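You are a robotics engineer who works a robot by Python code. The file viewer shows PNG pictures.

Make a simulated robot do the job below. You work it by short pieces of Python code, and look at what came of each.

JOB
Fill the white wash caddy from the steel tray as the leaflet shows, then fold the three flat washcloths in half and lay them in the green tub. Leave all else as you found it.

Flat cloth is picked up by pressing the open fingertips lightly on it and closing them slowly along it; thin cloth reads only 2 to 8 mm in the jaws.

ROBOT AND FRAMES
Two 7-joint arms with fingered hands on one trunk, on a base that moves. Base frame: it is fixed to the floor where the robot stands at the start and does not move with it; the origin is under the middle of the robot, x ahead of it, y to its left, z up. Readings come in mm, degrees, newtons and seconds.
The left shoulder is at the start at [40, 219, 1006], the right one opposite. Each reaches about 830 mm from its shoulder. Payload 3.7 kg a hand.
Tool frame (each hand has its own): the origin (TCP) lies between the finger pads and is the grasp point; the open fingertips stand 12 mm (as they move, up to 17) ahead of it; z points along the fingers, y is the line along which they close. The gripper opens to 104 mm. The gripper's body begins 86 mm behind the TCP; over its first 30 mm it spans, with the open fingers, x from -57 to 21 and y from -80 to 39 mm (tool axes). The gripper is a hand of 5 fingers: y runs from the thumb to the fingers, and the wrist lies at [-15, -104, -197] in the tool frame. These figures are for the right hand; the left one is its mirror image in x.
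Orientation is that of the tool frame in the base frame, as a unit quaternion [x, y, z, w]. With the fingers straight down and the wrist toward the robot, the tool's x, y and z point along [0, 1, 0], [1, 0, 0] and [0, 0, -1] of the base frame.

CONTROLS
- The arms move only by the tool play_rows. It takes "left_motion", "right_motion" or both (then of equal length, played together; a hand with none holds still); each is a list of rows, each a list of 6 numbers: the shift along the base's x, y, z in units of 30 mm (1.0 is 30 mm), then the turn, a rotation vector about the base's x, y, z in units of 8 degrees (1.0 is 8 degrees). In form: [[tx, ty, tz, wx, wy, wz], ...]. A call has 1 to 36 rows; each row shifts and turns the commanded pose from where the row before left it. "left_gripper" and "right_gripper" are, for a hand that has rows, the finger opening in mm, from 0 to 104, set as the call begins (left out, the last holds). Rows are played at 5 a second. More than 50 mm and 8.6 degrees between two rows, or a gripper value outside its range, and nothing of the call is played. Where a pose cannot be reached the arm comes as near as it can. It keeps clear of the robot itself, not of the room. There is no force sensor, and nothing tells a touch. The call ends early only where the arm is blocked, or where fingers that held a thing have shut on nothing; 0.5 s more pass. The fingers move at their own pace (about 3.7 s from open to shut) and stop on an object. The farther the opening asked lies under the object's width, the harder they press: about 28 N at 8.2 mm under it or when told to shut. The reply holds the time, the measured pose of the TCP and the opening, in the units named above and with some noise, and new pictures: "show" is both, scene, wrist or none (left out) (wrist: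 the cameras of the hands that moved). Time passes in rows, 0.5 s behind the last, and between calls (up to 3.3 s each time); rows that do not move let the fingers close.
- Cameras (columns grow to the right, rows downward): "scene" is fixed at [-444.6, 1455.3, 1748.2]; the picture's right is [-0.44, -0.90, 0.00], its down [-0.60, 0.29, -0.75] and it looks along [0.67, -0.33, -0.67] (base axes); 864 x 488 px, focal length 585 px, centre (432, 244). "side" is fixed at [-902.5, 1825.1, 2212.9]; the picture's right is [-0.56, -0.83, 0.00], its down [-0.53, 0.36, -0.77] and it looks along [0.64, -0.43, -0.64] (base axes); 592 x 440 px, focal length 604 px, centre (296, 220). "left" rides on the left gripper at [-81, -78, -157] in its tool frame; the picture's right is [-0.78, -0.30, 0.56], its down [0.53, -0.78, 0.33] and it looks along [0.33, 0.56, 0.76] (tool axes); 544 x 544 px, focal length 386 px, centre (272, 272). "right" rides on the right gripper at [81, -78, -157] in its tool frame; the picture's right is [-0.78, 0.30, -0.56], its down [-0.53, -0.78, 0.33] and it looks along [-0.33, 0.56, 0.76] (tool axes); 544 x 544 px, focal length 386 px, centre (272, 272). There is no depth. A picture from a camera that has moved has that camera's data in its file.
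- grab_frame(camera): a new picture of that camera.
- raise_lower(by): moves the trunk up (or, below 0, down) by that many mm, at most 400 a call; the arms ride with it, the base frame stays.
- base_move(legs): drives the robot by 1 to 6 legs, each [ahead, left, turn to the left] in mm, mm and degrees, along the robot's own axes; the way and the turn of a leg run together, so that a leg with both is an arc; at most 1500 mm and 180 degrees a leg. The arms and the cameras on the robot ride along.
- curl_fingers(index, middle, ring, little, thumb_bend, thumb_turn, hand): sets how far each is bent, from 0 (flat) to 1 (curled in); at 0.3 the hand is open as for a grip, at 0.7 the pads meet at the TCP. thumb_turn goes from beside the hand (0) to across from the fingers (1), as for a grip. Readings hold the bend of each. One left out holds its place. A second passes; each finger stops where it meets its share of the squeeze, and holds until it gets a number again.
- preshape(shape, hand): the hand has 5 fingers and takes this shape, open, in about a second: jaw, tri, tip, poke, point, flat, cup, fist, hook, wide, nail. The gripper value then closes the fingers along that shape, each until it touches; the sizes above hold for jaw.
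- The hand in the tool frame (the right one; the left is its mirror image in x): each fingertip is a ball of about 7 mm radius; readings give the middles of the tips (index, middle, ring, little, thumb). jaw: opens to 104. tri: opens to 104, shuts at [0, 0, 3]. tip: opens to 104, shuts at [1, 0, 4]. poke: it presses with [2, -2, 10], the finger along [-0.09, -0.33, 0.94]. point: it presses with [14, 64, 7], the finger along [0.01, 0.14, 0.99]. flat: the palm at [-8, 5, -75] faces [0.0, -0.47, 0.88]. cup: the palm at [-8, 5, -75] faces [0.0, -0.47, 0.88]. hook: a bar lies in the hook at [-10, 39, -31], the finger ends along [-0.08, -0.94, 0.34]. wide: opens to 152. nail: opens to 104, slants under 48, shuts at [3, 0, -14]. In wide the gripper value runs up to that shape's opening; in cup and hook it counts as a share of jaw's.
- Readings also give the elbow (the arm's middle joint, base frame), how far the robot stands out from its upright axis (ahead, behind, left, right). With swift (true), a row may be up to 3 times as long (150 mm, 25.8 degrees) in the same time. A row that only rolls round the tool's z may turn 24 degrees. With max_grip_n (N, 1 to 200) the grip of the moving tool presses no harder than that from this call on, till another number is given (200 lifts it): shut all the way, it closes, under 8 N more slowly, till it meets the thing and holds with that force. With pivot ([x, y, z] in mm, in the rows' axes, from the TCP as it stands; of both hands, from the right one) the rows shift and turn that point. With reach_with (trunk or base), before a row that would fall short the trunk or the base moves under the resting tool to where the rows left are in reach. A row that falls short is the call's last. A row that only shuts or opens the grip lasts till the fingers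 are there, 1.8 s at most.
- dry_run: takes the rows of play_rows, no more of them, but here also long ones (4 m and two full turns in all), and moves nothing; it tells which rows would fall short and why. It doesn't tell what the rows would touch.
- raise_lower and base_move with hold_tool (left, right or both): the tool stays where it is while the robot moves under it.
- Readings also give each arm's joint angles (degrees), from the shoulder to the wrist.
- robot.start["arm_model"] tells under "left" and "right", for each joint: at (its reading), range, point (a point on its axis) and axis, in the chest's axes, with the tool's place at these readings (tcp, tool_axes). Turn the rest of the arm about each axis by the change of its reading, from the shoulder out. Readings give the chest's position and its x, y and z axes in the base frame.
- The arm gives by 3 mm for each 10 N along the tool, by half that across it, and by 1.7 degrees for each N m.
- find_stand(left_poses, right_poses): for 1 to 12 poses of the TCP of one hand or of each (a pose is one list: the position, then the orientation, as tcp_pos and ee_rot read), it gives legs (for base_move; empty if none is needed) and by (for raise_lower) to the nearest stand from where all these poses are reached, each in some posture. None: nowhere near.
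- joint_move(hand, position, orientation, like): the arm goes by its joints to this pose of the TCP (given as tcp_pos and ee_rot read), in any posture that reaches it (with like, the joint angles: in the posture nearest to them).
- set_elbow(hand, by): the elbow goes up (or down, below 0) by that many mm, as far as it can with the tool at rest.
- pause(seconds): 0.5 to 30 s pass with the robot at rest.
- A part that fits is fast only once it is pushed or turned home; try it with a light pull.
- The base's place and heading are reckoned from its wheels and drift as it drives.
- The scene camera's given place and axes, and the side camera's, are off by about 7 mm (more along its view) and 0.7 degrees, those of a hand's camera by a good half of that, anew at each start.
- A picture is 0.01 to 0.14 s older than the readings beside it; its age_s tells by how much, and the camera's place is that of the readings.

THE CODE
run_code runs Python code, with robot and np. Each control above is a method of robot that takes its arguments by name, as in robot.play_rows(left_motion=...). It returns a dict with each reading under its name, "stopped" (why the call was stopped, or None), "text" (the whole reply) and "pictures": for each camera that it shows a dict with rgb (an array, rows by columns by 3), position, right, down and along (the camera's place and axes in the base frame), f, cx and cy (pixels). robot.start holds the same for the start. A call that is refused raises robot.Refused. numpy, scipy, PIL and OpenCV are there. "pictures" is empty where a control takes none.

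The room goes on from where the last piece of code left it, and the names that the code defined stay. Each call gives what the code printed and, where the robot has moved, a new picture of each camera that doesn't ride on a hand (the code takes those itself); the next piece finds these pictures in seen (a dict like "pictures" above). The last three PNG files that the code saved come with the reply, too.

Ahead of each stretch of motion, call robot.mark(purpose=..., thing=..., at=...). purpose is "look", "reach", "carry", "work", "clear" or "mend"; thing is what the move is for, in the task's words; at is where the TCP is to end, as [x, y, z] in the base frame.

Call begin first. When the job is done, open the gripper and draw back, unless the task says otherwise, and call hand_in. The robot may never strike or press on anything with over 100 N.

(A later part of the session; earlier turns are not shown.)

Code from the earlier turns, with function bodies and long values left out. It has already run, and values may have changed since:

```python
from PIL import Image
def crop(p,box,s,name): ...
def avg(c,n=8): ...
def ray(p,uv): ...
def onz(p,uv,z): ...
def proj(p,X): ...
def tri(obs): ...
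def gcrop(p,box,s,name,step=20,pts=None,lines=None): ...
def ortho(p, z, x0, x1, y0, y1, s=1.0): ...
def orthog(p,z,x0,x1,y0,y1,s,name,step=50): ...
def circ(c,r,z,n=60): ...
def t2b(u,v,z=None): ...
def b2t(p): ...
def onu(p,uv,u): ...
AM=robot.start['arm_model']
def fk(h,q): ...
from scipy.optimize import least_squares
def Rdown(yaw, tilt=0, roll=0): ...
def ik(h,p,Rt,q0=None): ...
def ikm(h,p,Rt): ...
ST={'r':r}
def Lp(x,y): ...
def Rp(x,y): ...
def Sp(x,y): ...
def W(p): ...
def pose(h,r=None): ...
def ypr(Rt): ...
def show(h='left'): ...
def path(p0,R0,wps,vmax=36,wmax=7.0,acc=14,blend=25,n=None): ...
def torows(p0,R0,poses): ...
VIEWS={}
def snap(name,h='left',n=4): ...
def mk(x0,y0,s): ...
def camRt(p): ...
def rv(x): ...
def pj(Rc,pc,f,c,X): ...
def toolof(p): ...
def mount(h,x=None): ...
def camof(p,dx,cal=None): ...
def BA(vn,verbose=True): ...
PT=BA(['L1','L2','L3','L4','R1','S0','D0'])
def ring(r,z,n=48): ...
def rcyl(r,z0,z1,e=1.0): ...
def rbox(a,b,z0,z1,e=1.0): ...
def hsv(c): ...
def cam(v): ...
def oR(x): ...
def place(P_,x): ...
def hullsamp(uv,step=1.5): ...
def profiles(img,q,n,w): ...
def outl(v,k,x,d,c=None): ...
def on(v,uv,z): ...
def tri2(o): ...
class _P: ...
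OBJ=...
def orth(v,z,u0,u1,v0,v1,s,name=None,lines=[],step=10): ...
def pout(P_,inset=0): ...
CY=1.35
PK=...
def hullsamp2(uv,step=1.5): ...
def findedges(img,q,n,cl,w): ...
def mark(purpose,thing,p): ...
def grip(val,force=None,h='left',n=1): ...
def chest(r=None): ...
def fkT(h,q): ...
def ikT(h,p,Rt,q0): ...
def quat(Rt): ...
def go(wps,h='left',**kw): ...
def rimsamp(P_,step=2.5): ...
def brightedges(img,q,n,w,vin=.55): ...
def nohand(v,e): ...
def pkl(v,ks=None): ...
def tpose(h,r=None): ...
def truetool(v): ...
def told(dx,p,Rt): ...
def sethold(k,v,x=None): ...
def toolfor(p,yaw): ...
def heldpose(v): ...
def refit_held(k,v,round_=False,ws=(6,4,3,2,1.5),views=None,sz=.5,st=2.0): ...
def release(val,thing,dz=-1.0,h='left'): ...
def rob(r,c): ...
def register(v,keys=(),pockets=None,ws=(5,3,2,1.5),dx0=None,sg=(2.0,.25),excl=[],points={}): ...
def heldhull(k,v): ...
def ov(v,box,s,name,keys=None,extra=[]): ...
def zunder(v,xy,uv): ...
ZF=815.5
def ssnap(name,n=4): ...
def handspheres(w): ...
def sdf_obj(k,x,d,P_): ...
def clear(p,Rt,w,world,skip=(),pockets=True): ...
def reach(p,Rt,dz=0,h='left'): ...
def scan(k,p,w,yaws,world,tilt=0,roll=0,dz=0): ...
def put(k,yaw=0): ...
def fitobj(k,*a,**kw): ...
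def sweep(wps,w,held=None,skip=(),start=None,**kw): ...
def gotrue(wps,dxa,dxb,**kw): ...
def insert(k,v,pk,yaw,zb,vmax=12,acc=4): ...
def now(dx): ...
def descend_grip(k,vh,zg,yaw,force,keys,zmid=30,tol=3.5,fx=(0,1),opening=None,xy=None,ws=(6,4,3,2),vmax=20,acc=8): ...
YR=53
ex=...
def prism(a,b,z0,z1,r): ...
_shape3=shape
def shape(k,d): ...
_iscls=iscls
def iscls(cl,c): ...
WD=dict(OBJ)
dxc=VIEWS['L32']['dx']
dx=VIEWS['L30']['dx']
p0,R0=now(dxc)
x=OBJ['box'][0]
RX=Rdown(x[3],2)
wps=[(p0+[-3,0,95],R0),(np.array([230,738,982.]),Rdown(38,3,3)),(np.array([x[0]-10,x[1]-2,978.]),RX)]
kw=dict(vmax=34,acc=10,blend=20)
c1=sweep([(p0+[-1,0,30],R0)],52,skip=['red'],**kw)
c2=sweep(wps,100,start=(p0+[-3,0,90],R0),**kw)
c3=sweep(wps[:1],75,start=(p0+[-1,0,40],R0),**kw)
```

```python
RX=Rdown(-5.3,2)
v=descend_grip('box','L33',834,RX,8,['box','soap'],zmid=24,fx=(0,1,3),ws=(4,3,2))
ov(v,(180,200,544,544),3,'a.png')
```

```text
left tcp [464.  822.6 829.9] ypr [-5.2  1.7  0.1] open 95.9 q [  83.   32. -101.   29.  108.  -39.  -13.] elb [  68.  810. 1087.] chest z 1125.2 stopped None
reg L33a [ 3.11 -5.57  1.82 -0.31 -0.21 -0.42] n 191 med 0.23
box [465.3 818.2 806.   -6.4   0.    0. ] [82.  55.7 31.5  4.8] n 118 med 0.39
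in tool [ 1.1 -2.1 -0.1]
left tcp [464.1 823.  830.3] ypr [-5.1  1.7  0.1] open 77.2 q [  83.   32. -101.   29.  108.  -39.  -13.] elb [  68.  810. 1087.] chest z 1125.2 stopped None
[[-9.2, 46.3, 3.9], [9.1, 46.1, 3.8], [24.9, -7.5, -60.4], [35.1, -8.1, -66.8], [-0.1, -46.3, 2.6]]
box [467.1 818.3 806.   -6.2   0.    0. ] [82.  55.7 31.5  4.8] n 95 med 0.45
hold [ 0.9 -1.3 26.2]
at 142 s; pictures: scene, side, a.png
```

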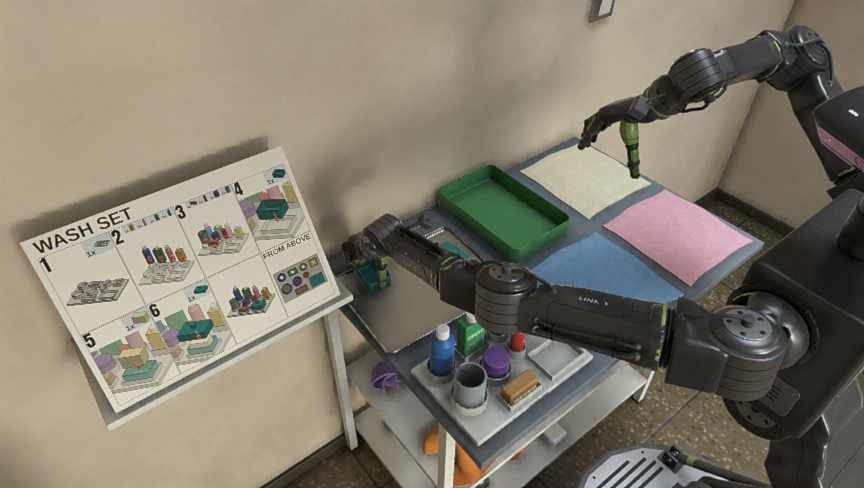

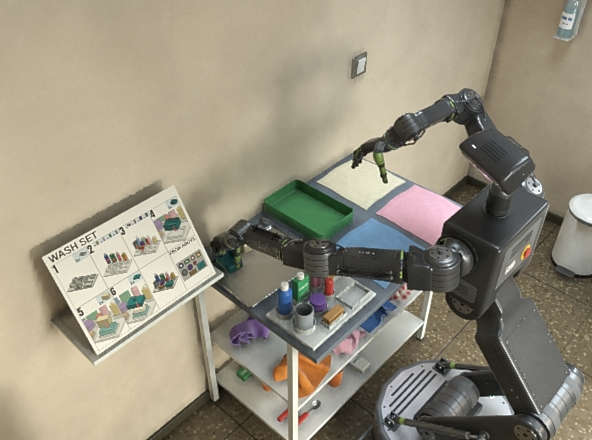

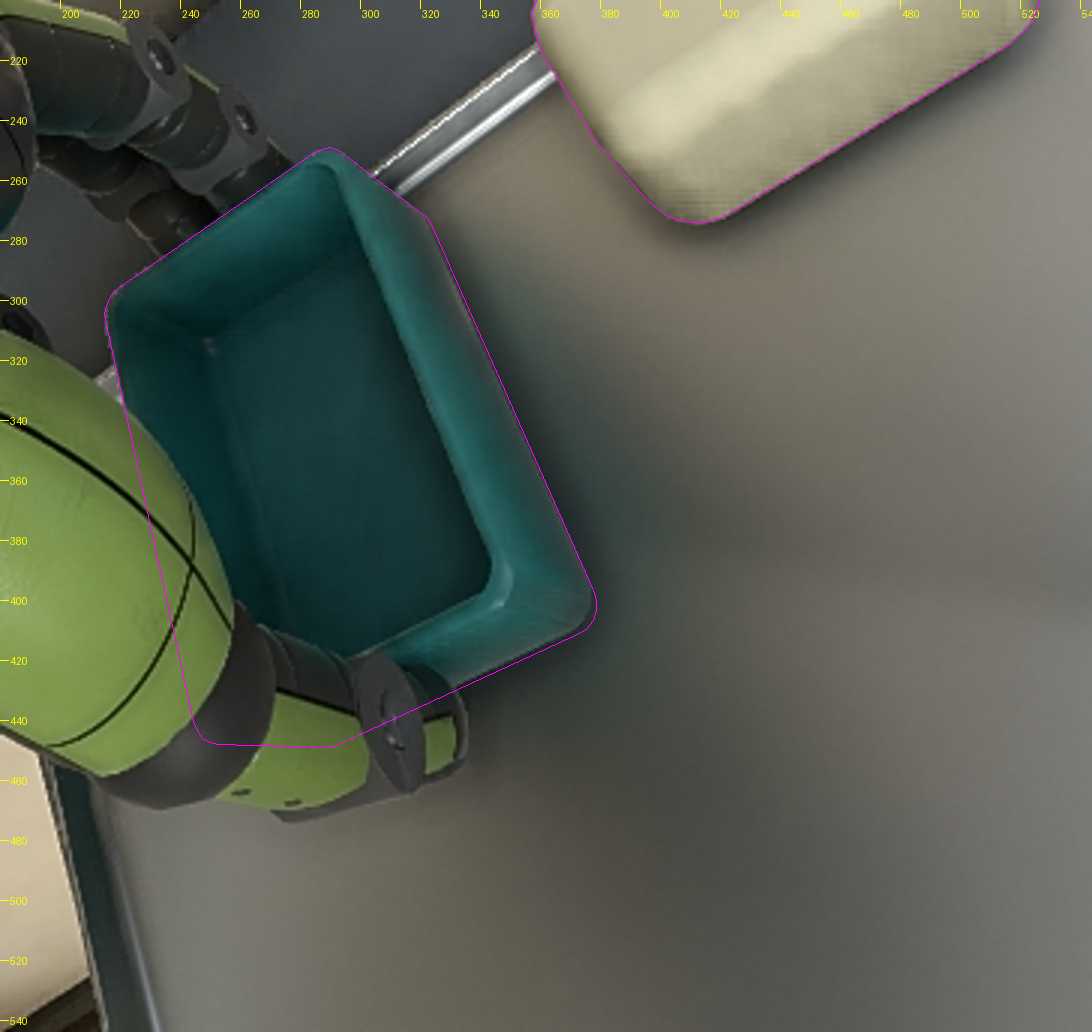

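```python
ST['true']=truetool('L33b'); p0,R0=ST['true']; dx=VIEWS['L33b']['dx']; dxc=VIEWS['L18']['dx']
pk=PK['box']; YB=CY-90; tp,tR=toolfor((pk[0],pk[1],837),YB); print(tp.round(1),ypr(tR).round(1), clear(tp-[0,0,21],tR,90,OBJ,['box']),reach(tp,tR))
wps=[(p0+[-8,0,60],R0),(np.array([265,720,975.]),rv([0,0,40])@tR),(np.array([85,656,972.]),tR),(tp+[0,0,45],tR),(tp,tR)]
kw=dict(vmax=34,acc=8,blend=22)
if sweep(wps,78,'box',**kw)>3:
    mark('carry','soap box',tp-[0,0,21]); gotrue(wps,dx,dxc,**kw)
    snap('L34'); ex=heldhull('box','L33b'); register('L34',['pink','talc','brush','red'],pockets=['red','talc','brush','box'],dx0=dxc,excl=ex,sg=(3,.4),ws=(8,5,3,2,1.5))
    OBJ['box']=(heldpose('L34'),OBJ['box'][1]); print(OBJ['box'][0].round(1))
    ov('L34',(100,100,544,544),3,'a.png',extra=pkl('L34'))
```

```text
[ 68.8 652.5 863.2] [-88.    2.   -0.2] ('p_box', 4.4) (array([ 37.,  75., -46., 126., 104., -63., -49.]), np.float64(0.0), 18)
sweep hand ('p_box', 23.1, array([ 69., 652., 863.])) load ('red', 16.9, array([ 72., 653., 919.]))
left tcp [ 64.8 656.4 861.2] ypr [-87.4   2.2  -0.6] open 77.7 q [  92.   79. -107.  126.  113.  -50.  -54.] elb [-129.  966. 1123.] chest z 1125.9 stopped None
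reg L34 [ 6.02 -3.01  1.02 -0.12 -0.74 -0.77] n 127 med 0.33
[ 71.6 653.7 835.8 -88.9   0.3  -0.3]
at 147 s; pictures: scene, side, a.png
```

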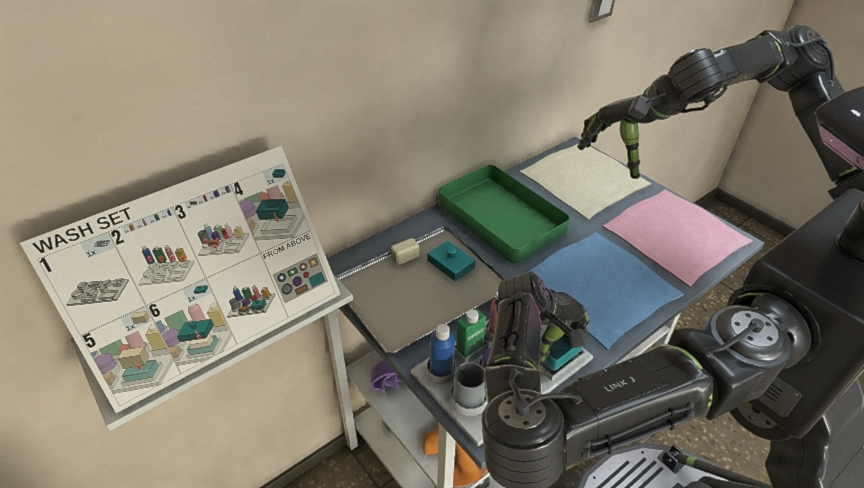

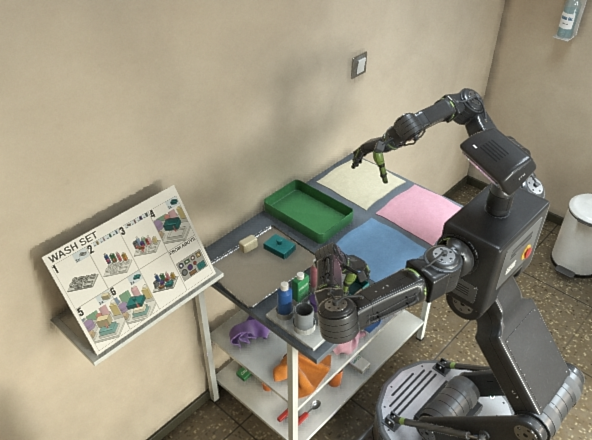

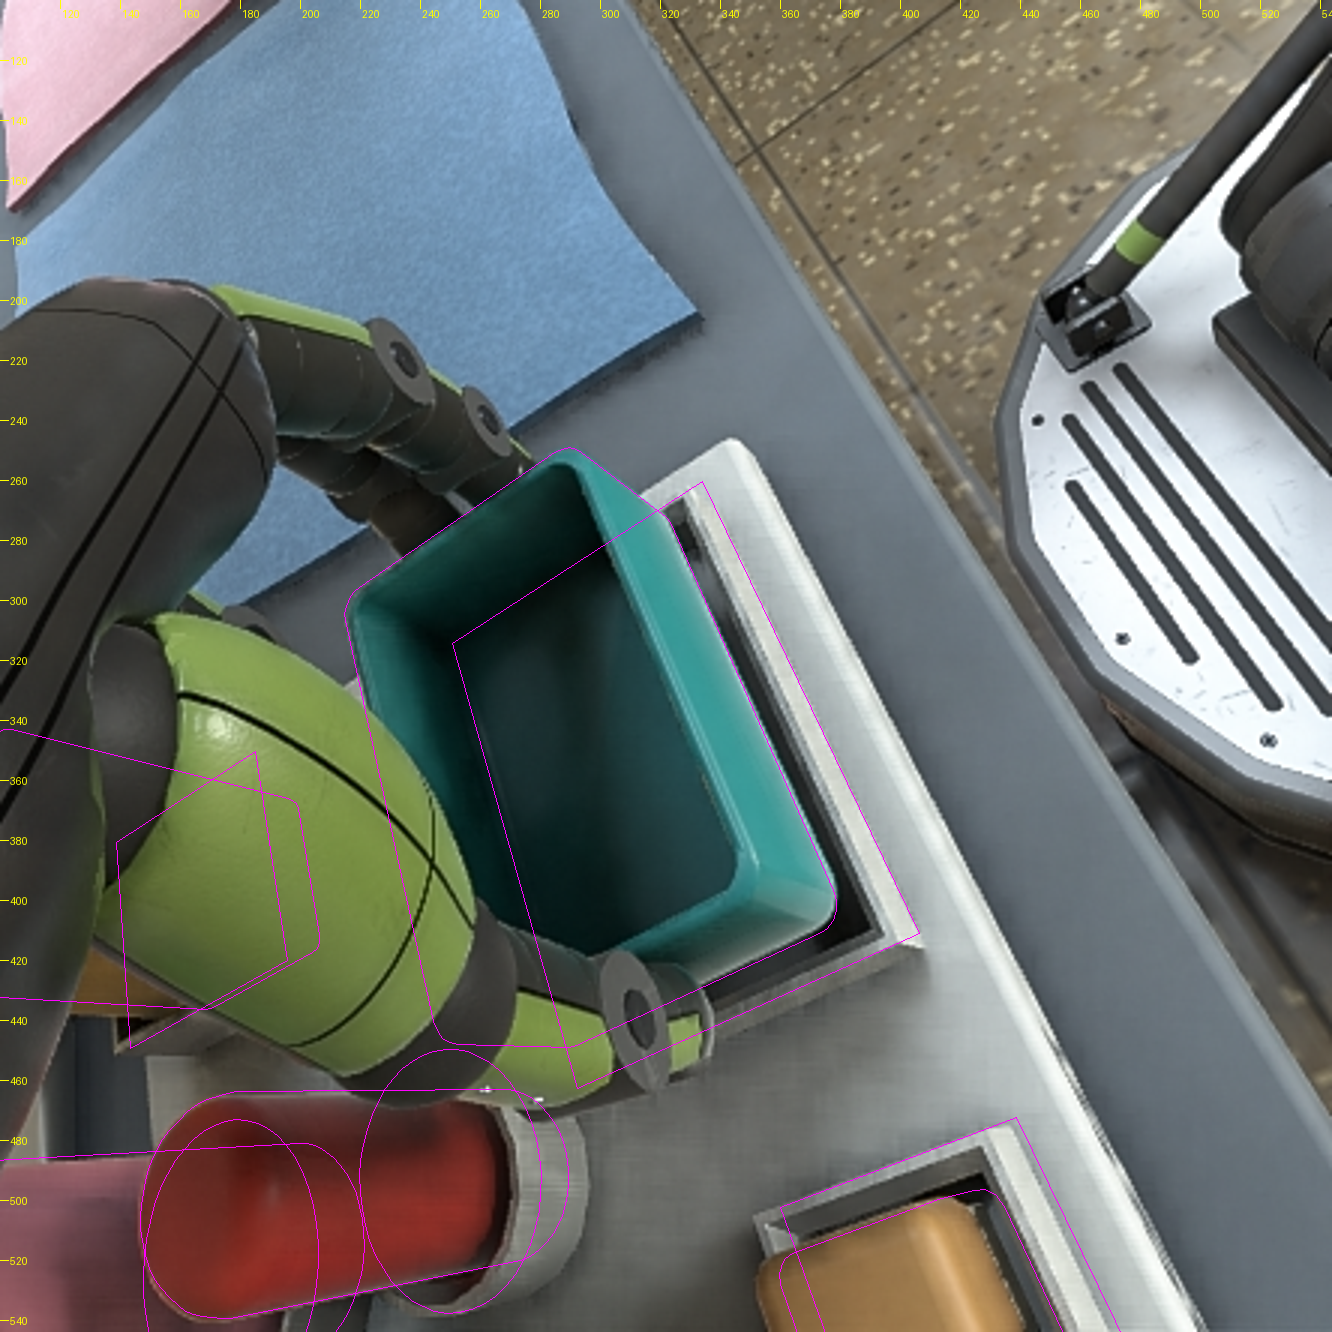

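```python
ims=[gcrop(VIEWS['L34'],b,10,None,step=10) for b in[(305,235,365,285),(360,385,420,435),(400,455,460,505),(330,480,390,530)]]
Image.fromarray(np.vstack([np.hstack(ims[:2]),np.hstack(ims[2:])])).save('a.png'); print(pout(PK['box']).round(1),pout(PK['brush']).round(1))
```

```text
[[101.2 699.4 827. ]
 [103.4 607.9 827. ]
 [ 38.  606.4 827. ]
 [ 35.8 697.9 827. ]
 [101.2 699.4 827. ]] [[ 70.5 805.7 827. ]
 [ 72.4 725.2 827. ]
 [ 34.1 724.3 827. ]
 [ 32.2 804.8 827. ]
 [ 70.5 805.7 827. ]]
at 147 s; pictures: a.png
```

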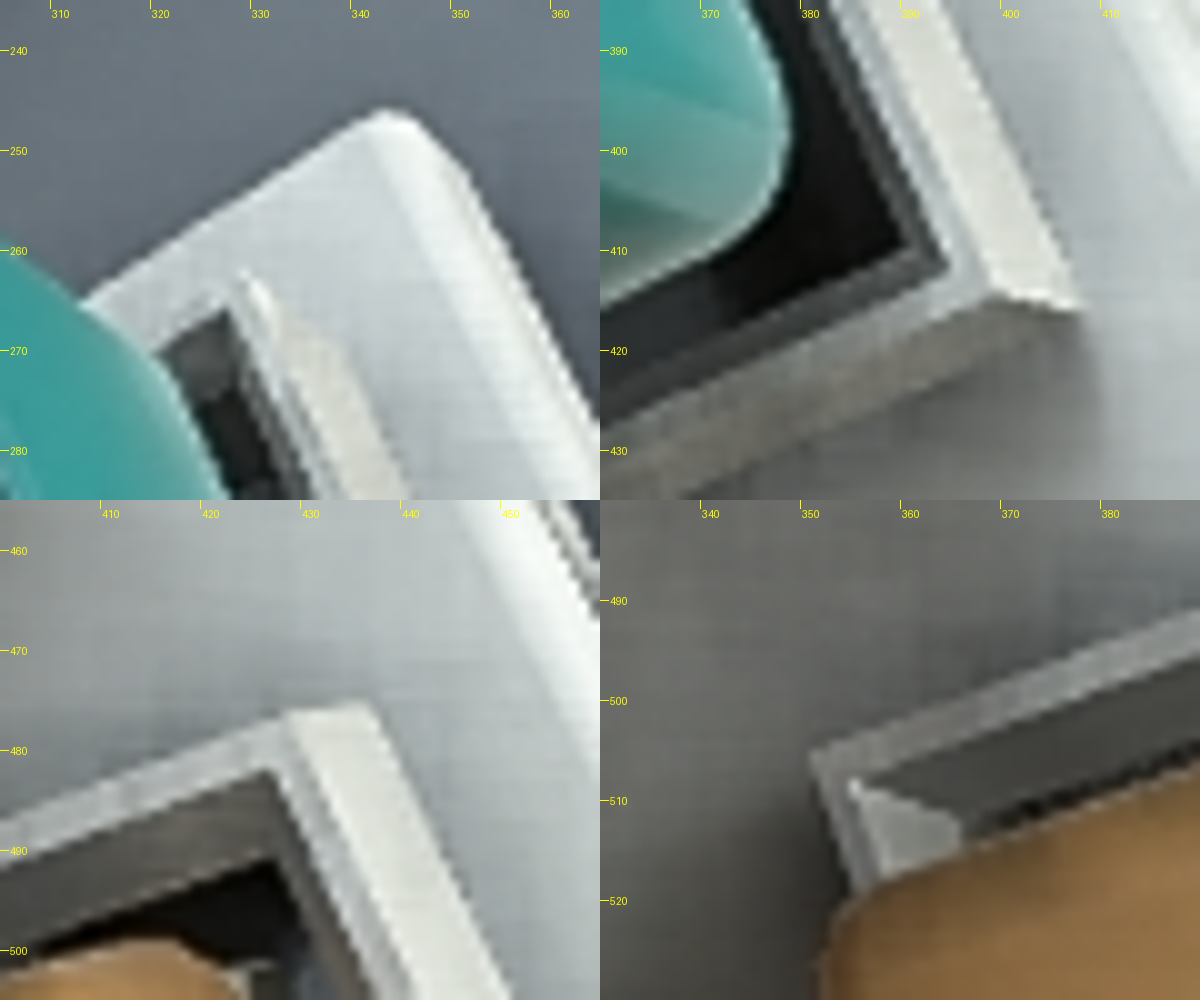

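```python
def regpts(v,pts,dx0,sg=(3,.4)):
    p=VIEWS[v]
    def f(d):
        Rc,pc=camof(p,d); return np.concatenate([(pj(Rc,pc,p['f'],(p['cx'],p['cy']),X)-uv)/.6 for X,uv in pts]+[(d-dx0)[:3]/sg[0],(d-dx0)[3:]/sg[1]])
    s=least_squares(f,dx0); p['dx']=s.x; print('regpts',s.x.round(2),(s.fun[:-6]*.6).round(1)); return s.x
B=pout(PK['box']);Br=pout(PK['brush']);T_=pout(PK['talc'])
regpts('L34',[(B[2],(328.8,261.8)),(B[3],(399.2,414)),(Br[2],(428.3,476.2)),(Br[1],(350.8,505.2)),(T_[3],(138,451)),(PT['pk4'],(102.5,169.5))],dxc)
OBJ['box']=(heldpose('L34'),np.array([81.3,55.1,31.5,4.8])); x=refit_held('box','L34',sz=1,st=1,ws=(3,2,1.5))
ov('L34',(200,220,470,520),4,'a.png',extra=pkl('L34'))
```

```text
regpts [  7.13  -6.43 -20.23  -4.96   4.89  -2.73] [ -7.1  -4.2  -2.5  -1.2   4.8   4.9  -9.2  13.4  20.8 -24.1 -11.5   9.8]
box [ 69.5 647.1 814.  -89.4  -5.5  -3.9] [81.3 55.1 31.5  4.8] n 209 med 0.19
pred [ 70.1 648.1 814.6 -90.6  -5.4  -5.1]
hold [ 0.4 -0.5 27. ]
at 147 s; pictures: a.png
```

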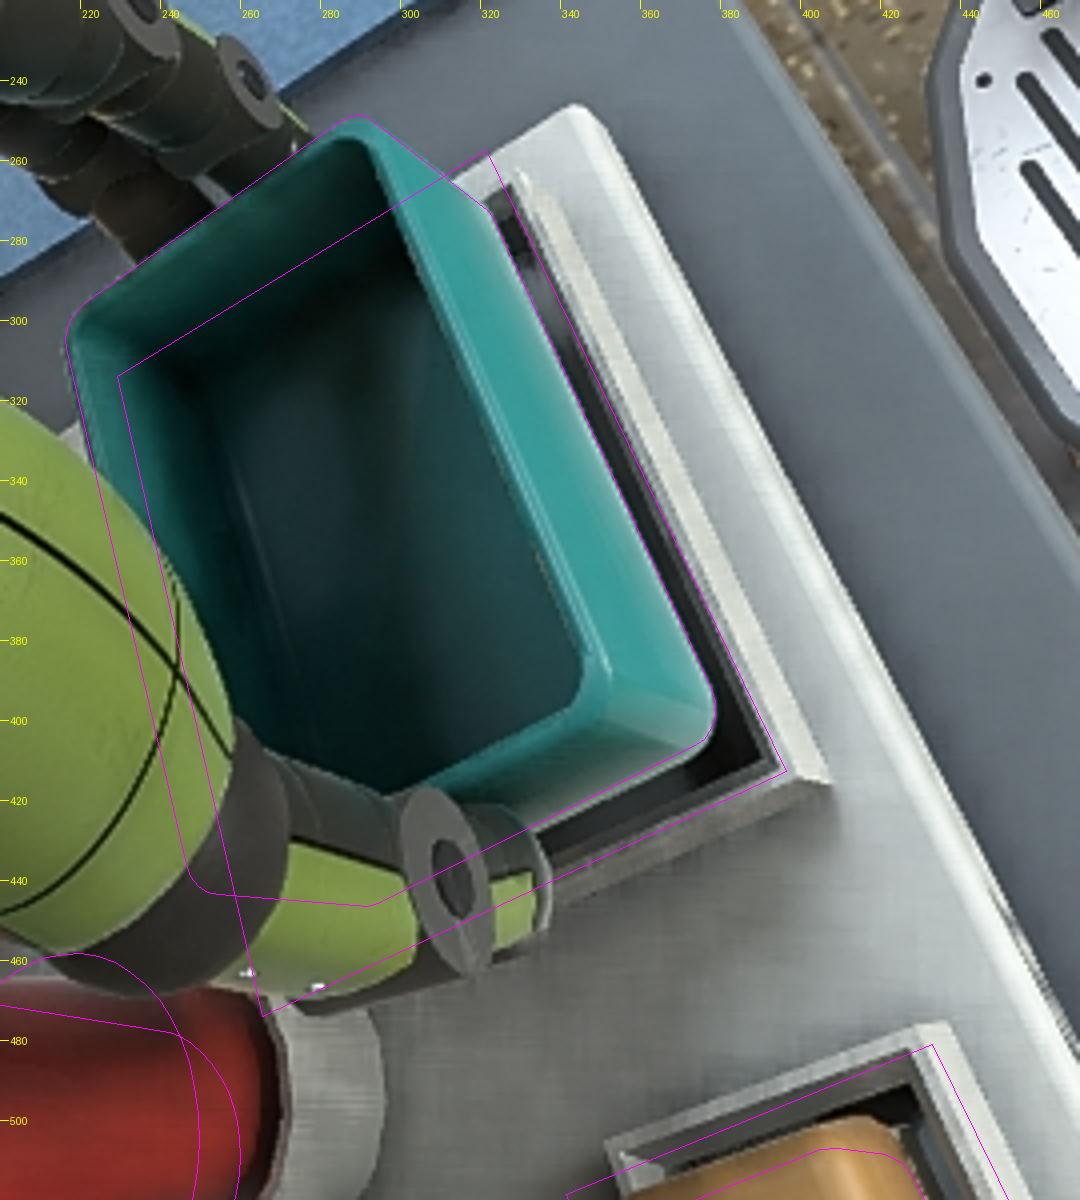

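```python
regpts('L34',[(B[2],(328.8,261.8)),(B[3],(399.2,414)),(Br[2],(428.3,476.2)),(Br[1],(350.8,505.2)),(T_[0],(138,451)),(PT['pk4'],(102.5,169.5))],dxc)
OBJ['box']=(heldpose('L34'),np.array([81.3,55.1,31.5,4.8])); x=refit_held('box','L34',sz=1,st=1,ws=(3,2,1.5))
ov('L34',(200,220,470,520),4,'a.png',extra=pkl('L34'))
```

```text
regpts [ 2.42 -3.11 -0.55  0.09 -0.68 -0.55] [-0.8  0.7 -1.1  0.2  1.2 -0.3  0.5 -0.1 -0.3 -0.3  0.5 -0.2]
box [ 67.6 652.7 833.3 -87.4   0.3   0.9] [81.3 55.1 31.5  4.8] n 215 med 0.2
pred [ 67.5 652.8 833.4 -87.4   0.3   1. ]
hold [ 0.5 -0.4 27.2]
at 147 s; pictures: a.png
```

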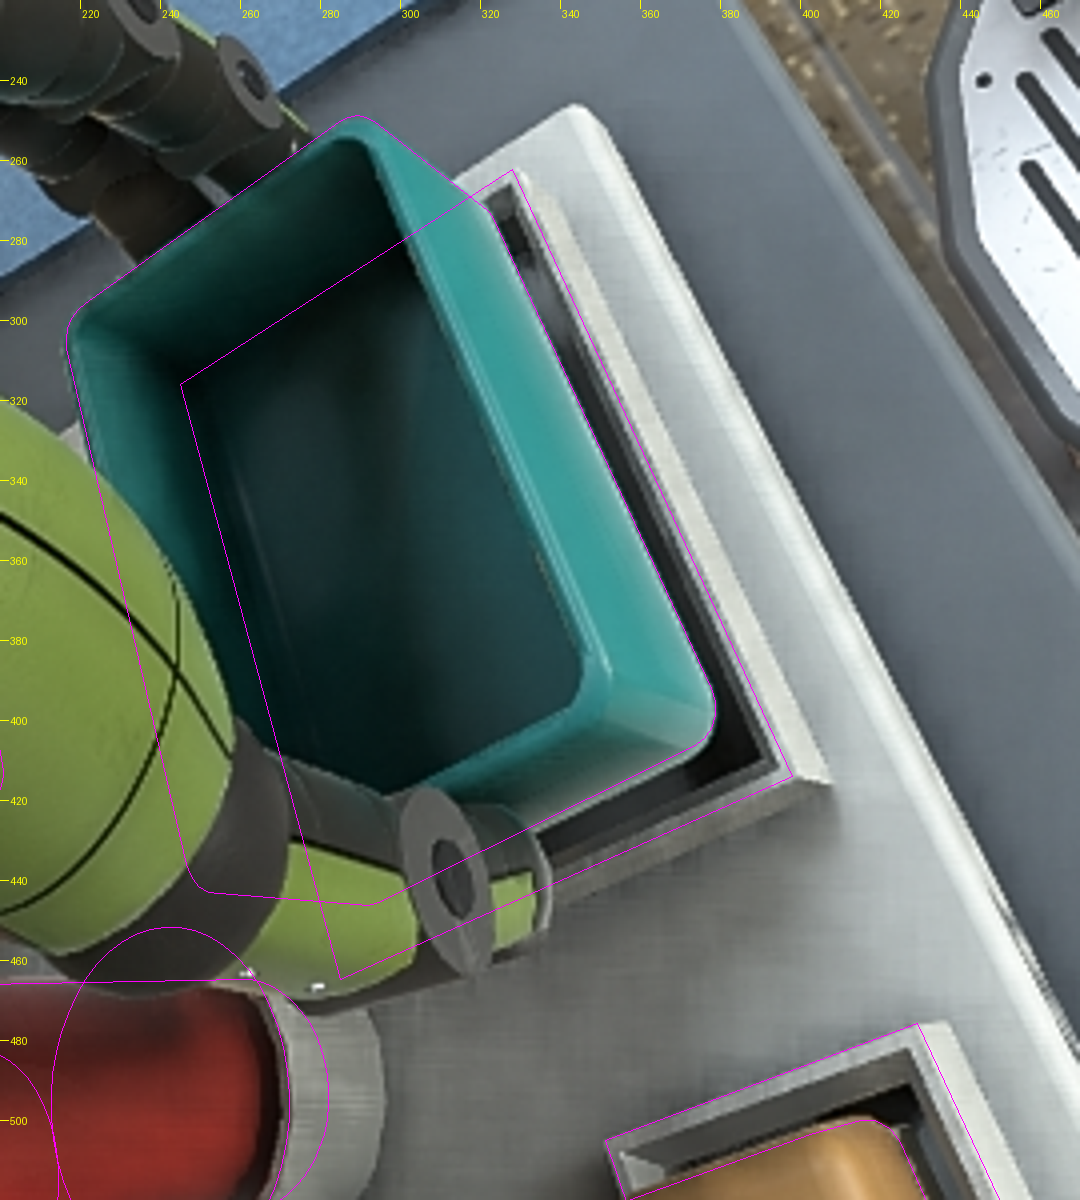

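```python
PK['box']=[69.3,652.9,827,66,91.7,CY]
insert('box','L34',PK['box'],YB,ZF+.3)
snap('L35'); VIEWS['L35']['dx']=VIEWS['L34']['dx']
OBJ['box']=(heldpose('L35'),OBJ['box'][1]); print(OBJ['box'][0].round(1))
ov('L35',(200,220,470,520),4,'a.png',extra=pkl('L35'))
```

```text
left tcp [ 66.9 656.9 843.5] ypr [-88.3   3.2  -1.1] open 79.2 q [  89.   78. -108.  124.  114.  -48.  -59.] elb [-123.  965. 1118.] chest z 1125.9 stopped None
[ 69.2 652.7 815.7 -88.4  -0.2  -0.1]
at 149 s; pictures: scene, side, a.png
```

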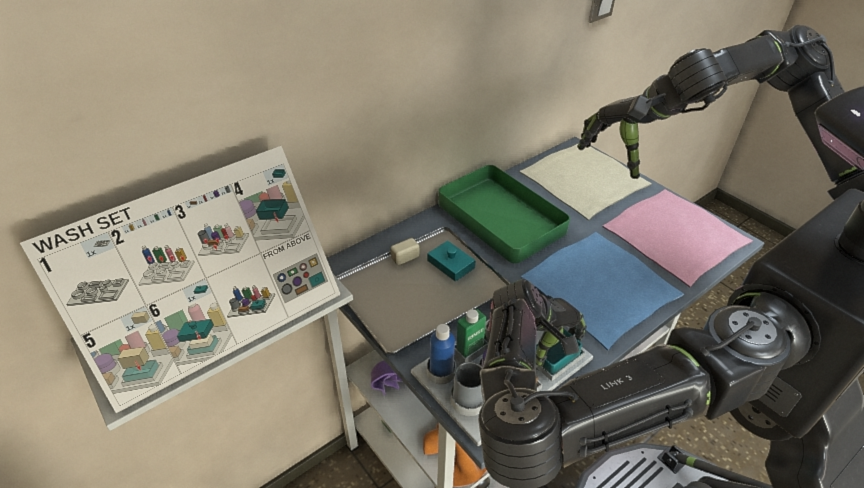

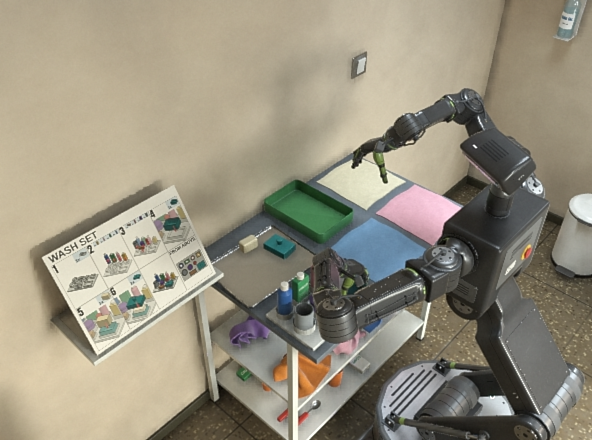

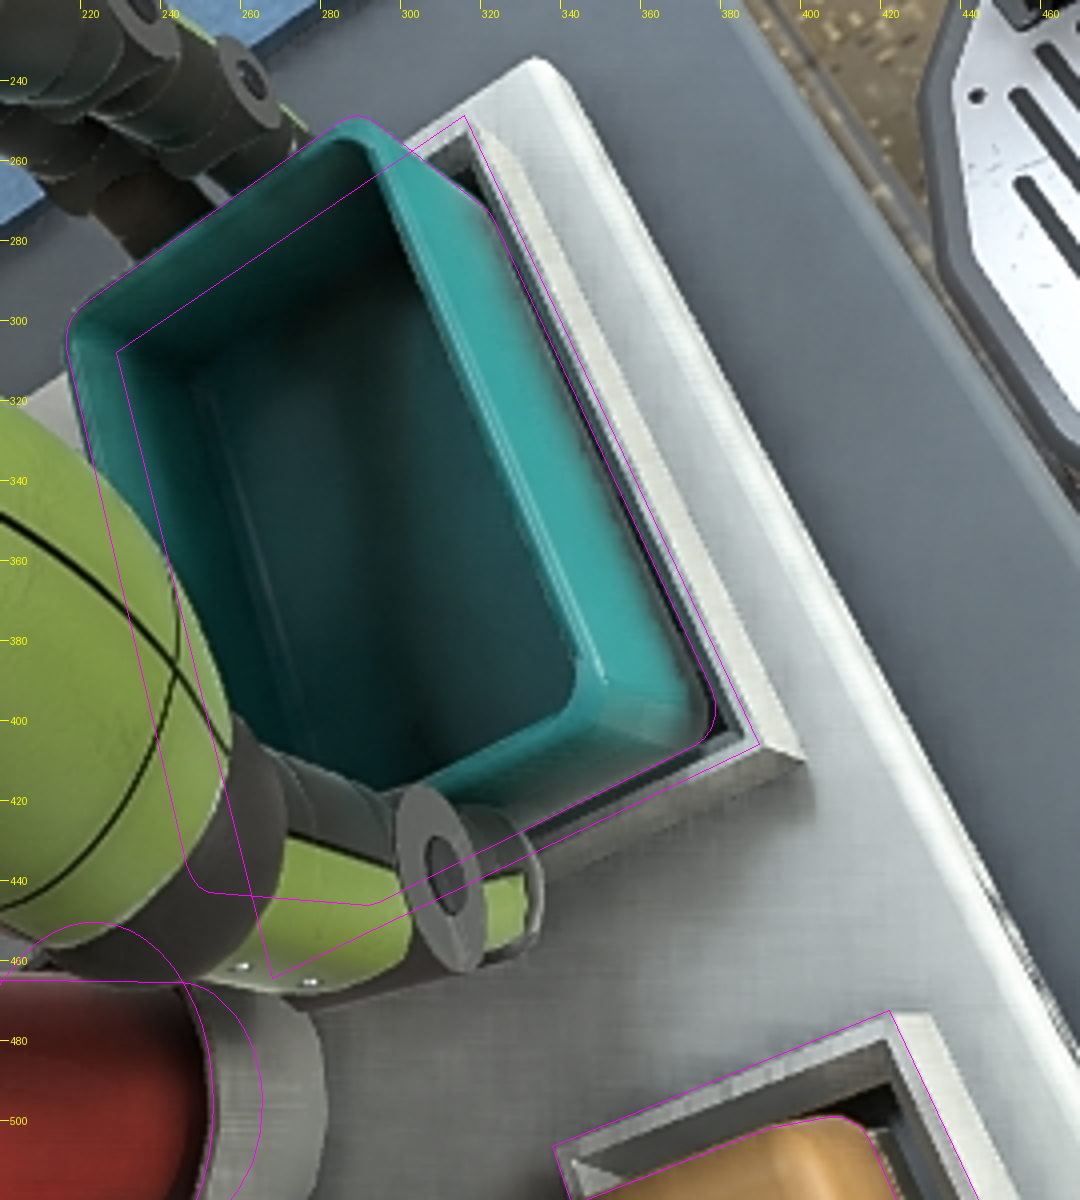

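```python
OBJ['box']=(np.array([69.3,652.8,815.8,-88.5,0,0]),OBJ['box'][1])
print(ST['r']['trunk travel left (down, up)'])
for t,ro in[(0,0),(0,-6),(0,-10),(-2,-6)]:
    print(t,ro,reach((476.5,726,838),Rdown(-4.9,t,ro)),reach((472,726,878),Rdown(-4.9,t,ro)),'|',reach((66.5,657,888),Rdown(1.4,t,ro),105),reach((110,657,950),Rdown(1.4,t,ro),105),clear(np.array([69.3,652.8,858]),Rdown(1.4,t,ro),46,OBJ,['soap','box']))
```

```text
[-363.0, 108.0]
0 0 (array([ 72.,  22., -56.,  34.,  58., -53.,   1.]), np.float64(0.0), 32) (array([ 75.,  26., -59.,  40.,  60., -58.,   6.]), np.float64(0.0), 38) | (array([  5.,  59., -40., 144.,  12., -81.,  65.]), np.float64(3.4), 0) (array([ 56.,  68., -76., 144.,  32., -81.,  79.]), np.float64(0.0), 0) ('p_box', 19.5)
0 -6 (array([ 72.,  22., -51.,  28.,  63., -53.,  -5.]), np.float64(0.0), 26) (array([ 75.,  26., -56.,  36.,  65., -57.,   1.]), np.float64(0.0), 34) | (array([ 13.,  70., -51., 144.,  15., -69.,  78.]), np.float64(0.2), 0) (array([ 46.,  72., -66., 143.,  33., -72.,  77.]), np.float64(0.0), 1) ('p_box', 19.0)
0 -10 (array([ 73.,  20., -47.,  23.,  66., -53., -10.]), np.float64(0.0), 21) (array([ 75.,  25., -52.,  33.,  68., -58.,  -2.]), np.float64(0.0), 31) | (array([ 10.,  73., -49., 143.,  15., -62.,  80.]), np.float64(0.0), 1) (array([ 38.,  75., -59., 143.,  35., -67.,  77.]), np.float64(0.0), 1) ('red', 17.5)
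-2 -6 (array([ 75.,  18., -50.,  21.,  63., -54.,  -9.]), np.float64(0.0), 19) (array([ 77.,  23., -55.,  31.,  66., -59.,  -1.]), np.float64(0.0), 29) | (array([ 19.,  71., -55., 143.,  18., -69.,  78.]), np.float64(0.0), 1) (array([ 49.,  72., -68., 142.,  37., -73.,  77.]), np.float64(0.0), 2) ('p_box', 18.0)
at 149 s; pictures: none, as the robot has not moved
```

```python
_shape4=shape
def shape(k,d):
    if k=='tub': return [('tub',np.vstack([prism(d[0],d[1],d[2]-1,d[2],d[3]),prism(d[0]-2*d[4],d[1]-2*d[4],0,1,d[3])]))]
    return _shape4(k,d)
_iscls2=iscls
def iscls(cl,c):
    if cl=='tub':
        H,S_,V_=hsv(c).T; return (H>105)&(H<155)&(S_>.25)
    return _iscls2(cl,c)
TUB=fitobj('tub',[455,420,803.5,1.3,0,0],[280,190,48,20,0],['L3','L4','L7','R1','S0','L21','L18'],[0,1,3],range(5),ws=(14,10,6,4,3,2),maskf=nohand)
gcrop(VIEWS['L7'],(120,40,400,300),3.5,'a.png',lines=outl('L7','tub',*TUB))
ZC=806.5
orth('S0',ZC,-20,620,-10,600,1.6,'b.png',step=50)
CL={'cream':[(581.6,142),(652,183.6),(589,219.8),(520,171.4)],'pink':[(665,189.2),(753,240.4),(690.4,286.6),(602.6,225.8)],'blue':[(595.6,232),(684,294.4),(608,349.6),(521.2,276.4)]}
CC={k:np.array([on('S0',uv,ZC) for uv in c]) for k,c in CL.items()}
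for k in CC: print(k,CC[k][:,:2].round(1).tolist(),CC[k].mean(0).round(1))
print('bl3 from L34',on('L34',(100+700/3,100+312/3),ZC))
```

```text
tub [455.  446.8 803.5   0.7   0.    0. ] [289.6 185.6  49.1  18.4   2.3] n 2030 med 0.48
cream [[572.7, 24.5], [319.0, 28.1], [317.5, 277.3], [572.4, 271.4]] [445.4 150.3 806.5]
pink [[282.6, 21.1], [30.3, 22.9], [28.3, 273.0], [281.8, 268.1]] [155.8 146.3 806.5]
blue [[276.5, 299.5], [22.6, 304.1], [22.6, 551.1], [274.4, 548.0]] [149.  425.7 806.5]
bl3 from L34 [ 23.74109172 552.84435093 806.5       ]
at 149 s; pictures: a.png, b.png
```

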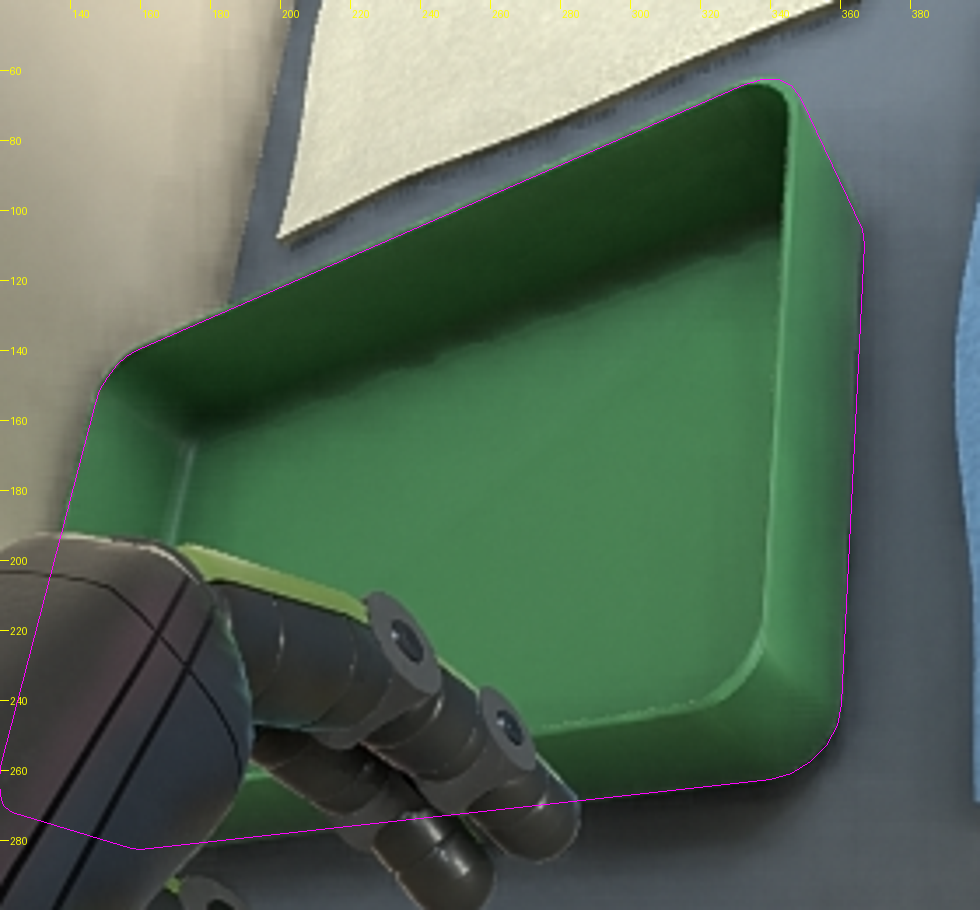

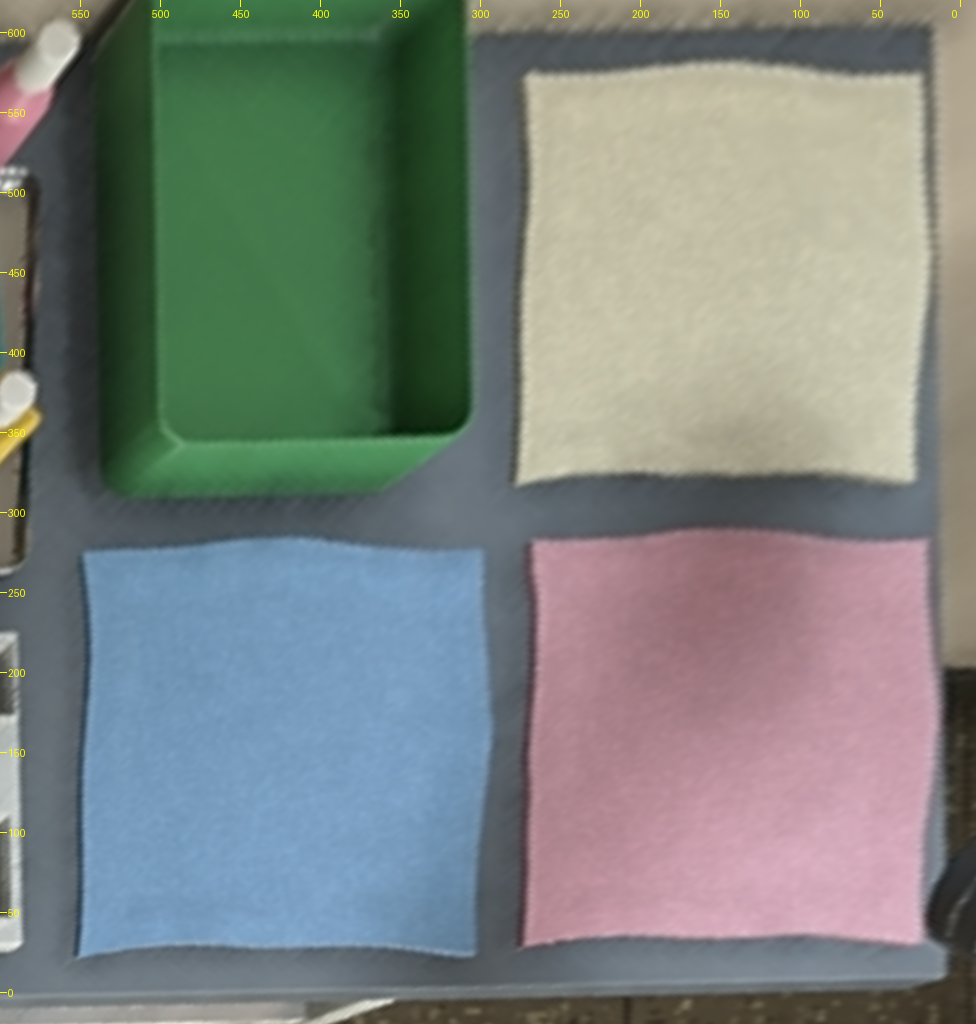

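```python
def Rc_(h,lean,side=0,dyaw=0):
    return rv([0,0,dyaw])@rv([side,0,0])@rv([0,-lean,0])@Rdown(-90 if h=='left' else 90)
def reachS(h,p,Rt,st):
    ub,vb,hd,zc=st; Rz=rv([0,0,-hd]); best=None
    for q0 in ([70,45,-70,90,100,-65,-50],[75,40,-60,50,100,-80,-70],[40,70,-50,120,100,-60,-50]):
        q0=np.array(q0,float)
        if h=='right': q0=q0*np.array([1,1,1,1,-1,-1,1])*[1,1,1,1,1,1,-1]
        q,e=ik(h,Rz@(np.array(p,float)-[ub,vb,zc]),Rz@Rt,q0); rg=np.array(AM[h]['range']); m=np.min(np.minimum(q-rg[:,0],rg[:,1]-q))
        if q[1]>100: m-=30
        if best is None or e-.01*m<best[0]: best=(e-.01*m,q.round(0),round(float(e),1),round(m),(Rz.T@fk(h,q)[2][3]+[ub,vb,zc]).round(0))
    return best[1:]
for hd,ub,vA,vB,zc,LF_,LN in[(15,-195,440,150,1130,22,10)]:
    A=(ub,vA,hd,zc);B_=(ub,vB,hd,zc)
    for nm,st,uc,vc,z in[('tub',A,455,465,818),('tubhi',A,455,380,950),('blue',A,149,425,815),('bluehi',A,149,425,980),('cream',B_,445,148,815),('pink',B_,156,145,815)]:
        print(nm,'far R',*reachS('right',(uc+85,vc,z),Rc_('right',LF_),st),'| near L',*reachS('left',(uc-85,vc,z),Rc_('left',LN),st))
    print('soap',reachS('left',(69,653,860),Rdown(1.4),B_),reachS('left',(69,653,960),Rdown(1.4),B_))
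    print('lid',reachS('left',(399,648,845),Rdown(40),B_),reachS('left',(69,653,880),Rdown(-55),B_))
```

```text
tub far R [ 75.  14. -73.  23. -75.  52.  93.] 0.0 21 [ 208.  261. 1054.] | near L [ 71.  -4. -72.  43.  94. -64. -72.] 0.0 19 [  87.  697. 1033.]
tubhi far R [ 86.  32. -77.  44. -73.  62. 103.] 0.0 42 [ 210.  164. 1116.] | near L [ 87. -15. -76.  38. 102. -68. -61.] 0.0 8 [ 104.  641. 1118.]
blue far R [  15.   32.  -24.  126. -135.   78.  141.] 0.0 18 [ 26. 106. 869.] | near L [ 56.  21. -85. 126.  53. -64.  -7.] 0.0 18 [  6. 816. 961.]
bluehi far R [  57.   48.  -42.  131. -110.   82.  167.] 0.0 5 [ 147.   69. 1020.] | near L [ 92.  19. -81. 131.  83. -60.   7.] 0.0 13 [  61.  821. 1145.]
cream far R [ 73.  22. -74.  37. -77.  50.  98.] 0.0 35 [ 206.  -77. 1046.] | near L [ 70.  -6. -74.  45.  93. -62. -68.] 0.0 17 [  87.  399. 1030.]
pink far R [  17.   31.  -26.  124. -136.   78.  142.] 0.0 20 [  35. -176.  870.] | near L [ 56.  23. -84. 126.  55. -64.  -9.] 0.0 18 [  1. 534. 963.]
soap (array([ 32., 100., -54., 117.,  80., -30.,  13.]), 0.0, -3, array([-306.,  671., 1173.])) (array([-18.,  71.,  37., 119.,  79., -77.,   4.]), 0.0, 25, array([-305.,  660., 1040.]))
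lid (array([ 71.,  29., -65.,  47.,  42., -63.,  46.]), 0.0, 45, array([  17.,  574., 1048.])) (array([ 11.,  80., -11.,  94., 114., -76., -69.]), 0.0, 39, array([-264.,  679., 1077.]))
at 149 s; pictures: none, as the robot has not moved
```

```python
for hd,ub,vA,zc,LF_,LN in[(12,-185,420,1130,27,12),(12,-185,400,1130,27,12),(16,-185,410,1130,27,15),(8,-185,430,1130,28,12)]:
    A=(ub,vA,hd,zc); print(A)
    for nm,st,uc,vc,z in[('tub',A,455,468,815),('tubhi',A,455,370,950),('blue',A,149,425,815),('bluehi',A,200,425,980)]:
        a=reachS('right',(uc+85,vc,z),Rc_('right',LF_),st);b=reachS('left',(uc-85,vc,z),Rc_('left',LN),st); print('  ',nm,'R',*a[:3],'| L',*b[:3])
```

```text
(-185, 420, 12, 1130)
   tub R [ 74.  11. -76.  31. -79.  44.  97.] 0.0 29 | L [ 67.   7. -70.  58.  89. -62. -66.] 0.0 30
   tubhi R [ 85.  31. -77.  52. -77.  56. 107.] 0.0 50 | L [ 85.  -4. -75.  55.  97. -65. -52.] 0.0 19
   blue R [  15.   25.  -29.  127. -145.   78.  139.] 0.0 17 | L [ 52.  28. -83. 133.  48. -65.  -6.] 0.0 11
   bluehi R [  58.   38.  -44.  122. -117.   82.  160.] 0.0 12 | L [ 89.  26. -79. 128.  84. -61.  -1.] 0.0 16
(-185, 400, 12, 1130)
   tub R [ 74.   7. -76.  25. -78.  44.  96.] 0.0 23 | L [ 67.  10. -69.  59.  90. -64. -68.] 0.0 33
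   tubhi R [ 85.  28. -77.  50. -78.  55. 108.] 0.0 48 | L [ 84.  -1. -75.  57.  97. -66. -53.] 0.0 22
   blue R [  17.   23.  -33.  125. -147.   79.  141.] 0.0 17 | L [ 51.  32. -82. 134.  50. -64.  -9.] 0.0 10
   bluehi R [  58.   34.  -44.  121. -120.   84.  161.] 0.0 11 | L [ 88.  30. -78. 129.  86. -62.  -4.] 0.0 15
(-185, 410, 16, 1130)
   tub R [ 73.  19. -77.  40. -83.  42. 105.] 0.0 38 | L [ 68.   4. -71.  56.  89. -61. -70.] 0.0 27
   tubhi R [ 84.  37. -77.  58. -79.  55. 111.] 0.0 56 | L [ 85.  -7. -77.  54.  97. -63. -55.] 0.0 16
   blue R [  11.   24.  -25.  129. -147.   80.  140.] 0.0 15 | L [ 51.  27. -83. 133.  47. -65. -10.] 0.0 11
   bluehi R [  55.   40.  -40.  125. -119.   84.  162.] 0.0 10 | L [ 89.  24. -79. 128.  83. -61.  -5.] 0.0 16
(-185, 430, 8, 1130)
   tub R [ 75.   2. -74.  17. -74.  46.  87.] 0.0 15 | L [ 66.  12. -69.  64.  87. -62. -61.] 0.0 35
   tubhi R [ 85.  25. -77.  46. -76.  57. 102.] 0.0 44 | L [ 84.   1. -75.  60.  94. -65. -47.] 0.0 24
   blue R [  18.   25.  -33.  125. -144.   76.  138.] 0.0 19 | L [ 52.  29. -84. 135.  45. -66.  -1.] 0.0 9
   bluehi R [  60.   36.  -47.  120. -117.   80.  157.] 0.0 15 | L [ 90.  28. -80. 130.  82. -62.   3.] 0.0 14
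at 149 s; pictures: none, as the robot has not moved
```

```python
release(94,'soap box',dz=0)
dxc=VIEWS['L34']['dx']; dx=VIEWS['L33']['dx']; p0,R0=now(dxc); x=OBJ['soap'][0]
RS=Rdown(x[3],1)
mark('reach','soap',(x[0],x[1],840))
wps=[(p0+[0,0,75],R0),(np.array([95,655,962.]),rv([0,0,8])@R0),(np.array([260,690,962.]),Rdown(-40,1)),(np.array([x[0]-25,x[1]-3,905.]),RS),(np.array([x[0]-8,x[1],885.]),RS)]
kw=dict(vmax=34,acc=10,blend=20)
if sweep(wps,94,skip=['box'],**kw)>3:
    gotrue(wps,dxc,dx,**kw)
    snap('L36'); register('L36',['soap','lid'],pockets=[],dx0=dx,sg=(2,.3),ws=(8,5,3,2,1.5))
    OBJ['soap']=fitobj('soap',*OBJ['soap'],['L36'],[0,1,3],ws=(4,3,2),maskf=nohand)
    ov('L36',(0,0,544,544),2,'a.png')
```

```text
left tcp [ 66.9 657.1 843.6] ypr [-88.4   3.   -1.2] open 94.6 q [  89.   78. -108.  124.  114.  -48.  -58.] elb [-124.  965. 1119.] chest z 1125.9 stopped None
sweep hand ('p_box', 8.6, array([ 69., 654., 846.])) load ('', 99, None)
left tcp [470.4 725.6 882.6] ypr [-4.4  0.6  0. ] open 95.0 q [  91.   30. -106.   44.   93.  -43.   14.] elb [  77.  798. 1127.] chest z 1126.1 stopped None
reg L36 [ 2.21 -4.82  1.39 -0.4  -0.11 -0.53] n 252 med 0.23
soap [479.6 720.8 806.   -4.5   0.    0. ] [36.5 62.2 39.3  8.2] n 186 med 0.24
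at 154 s; pictures: scene, side, a.png
```

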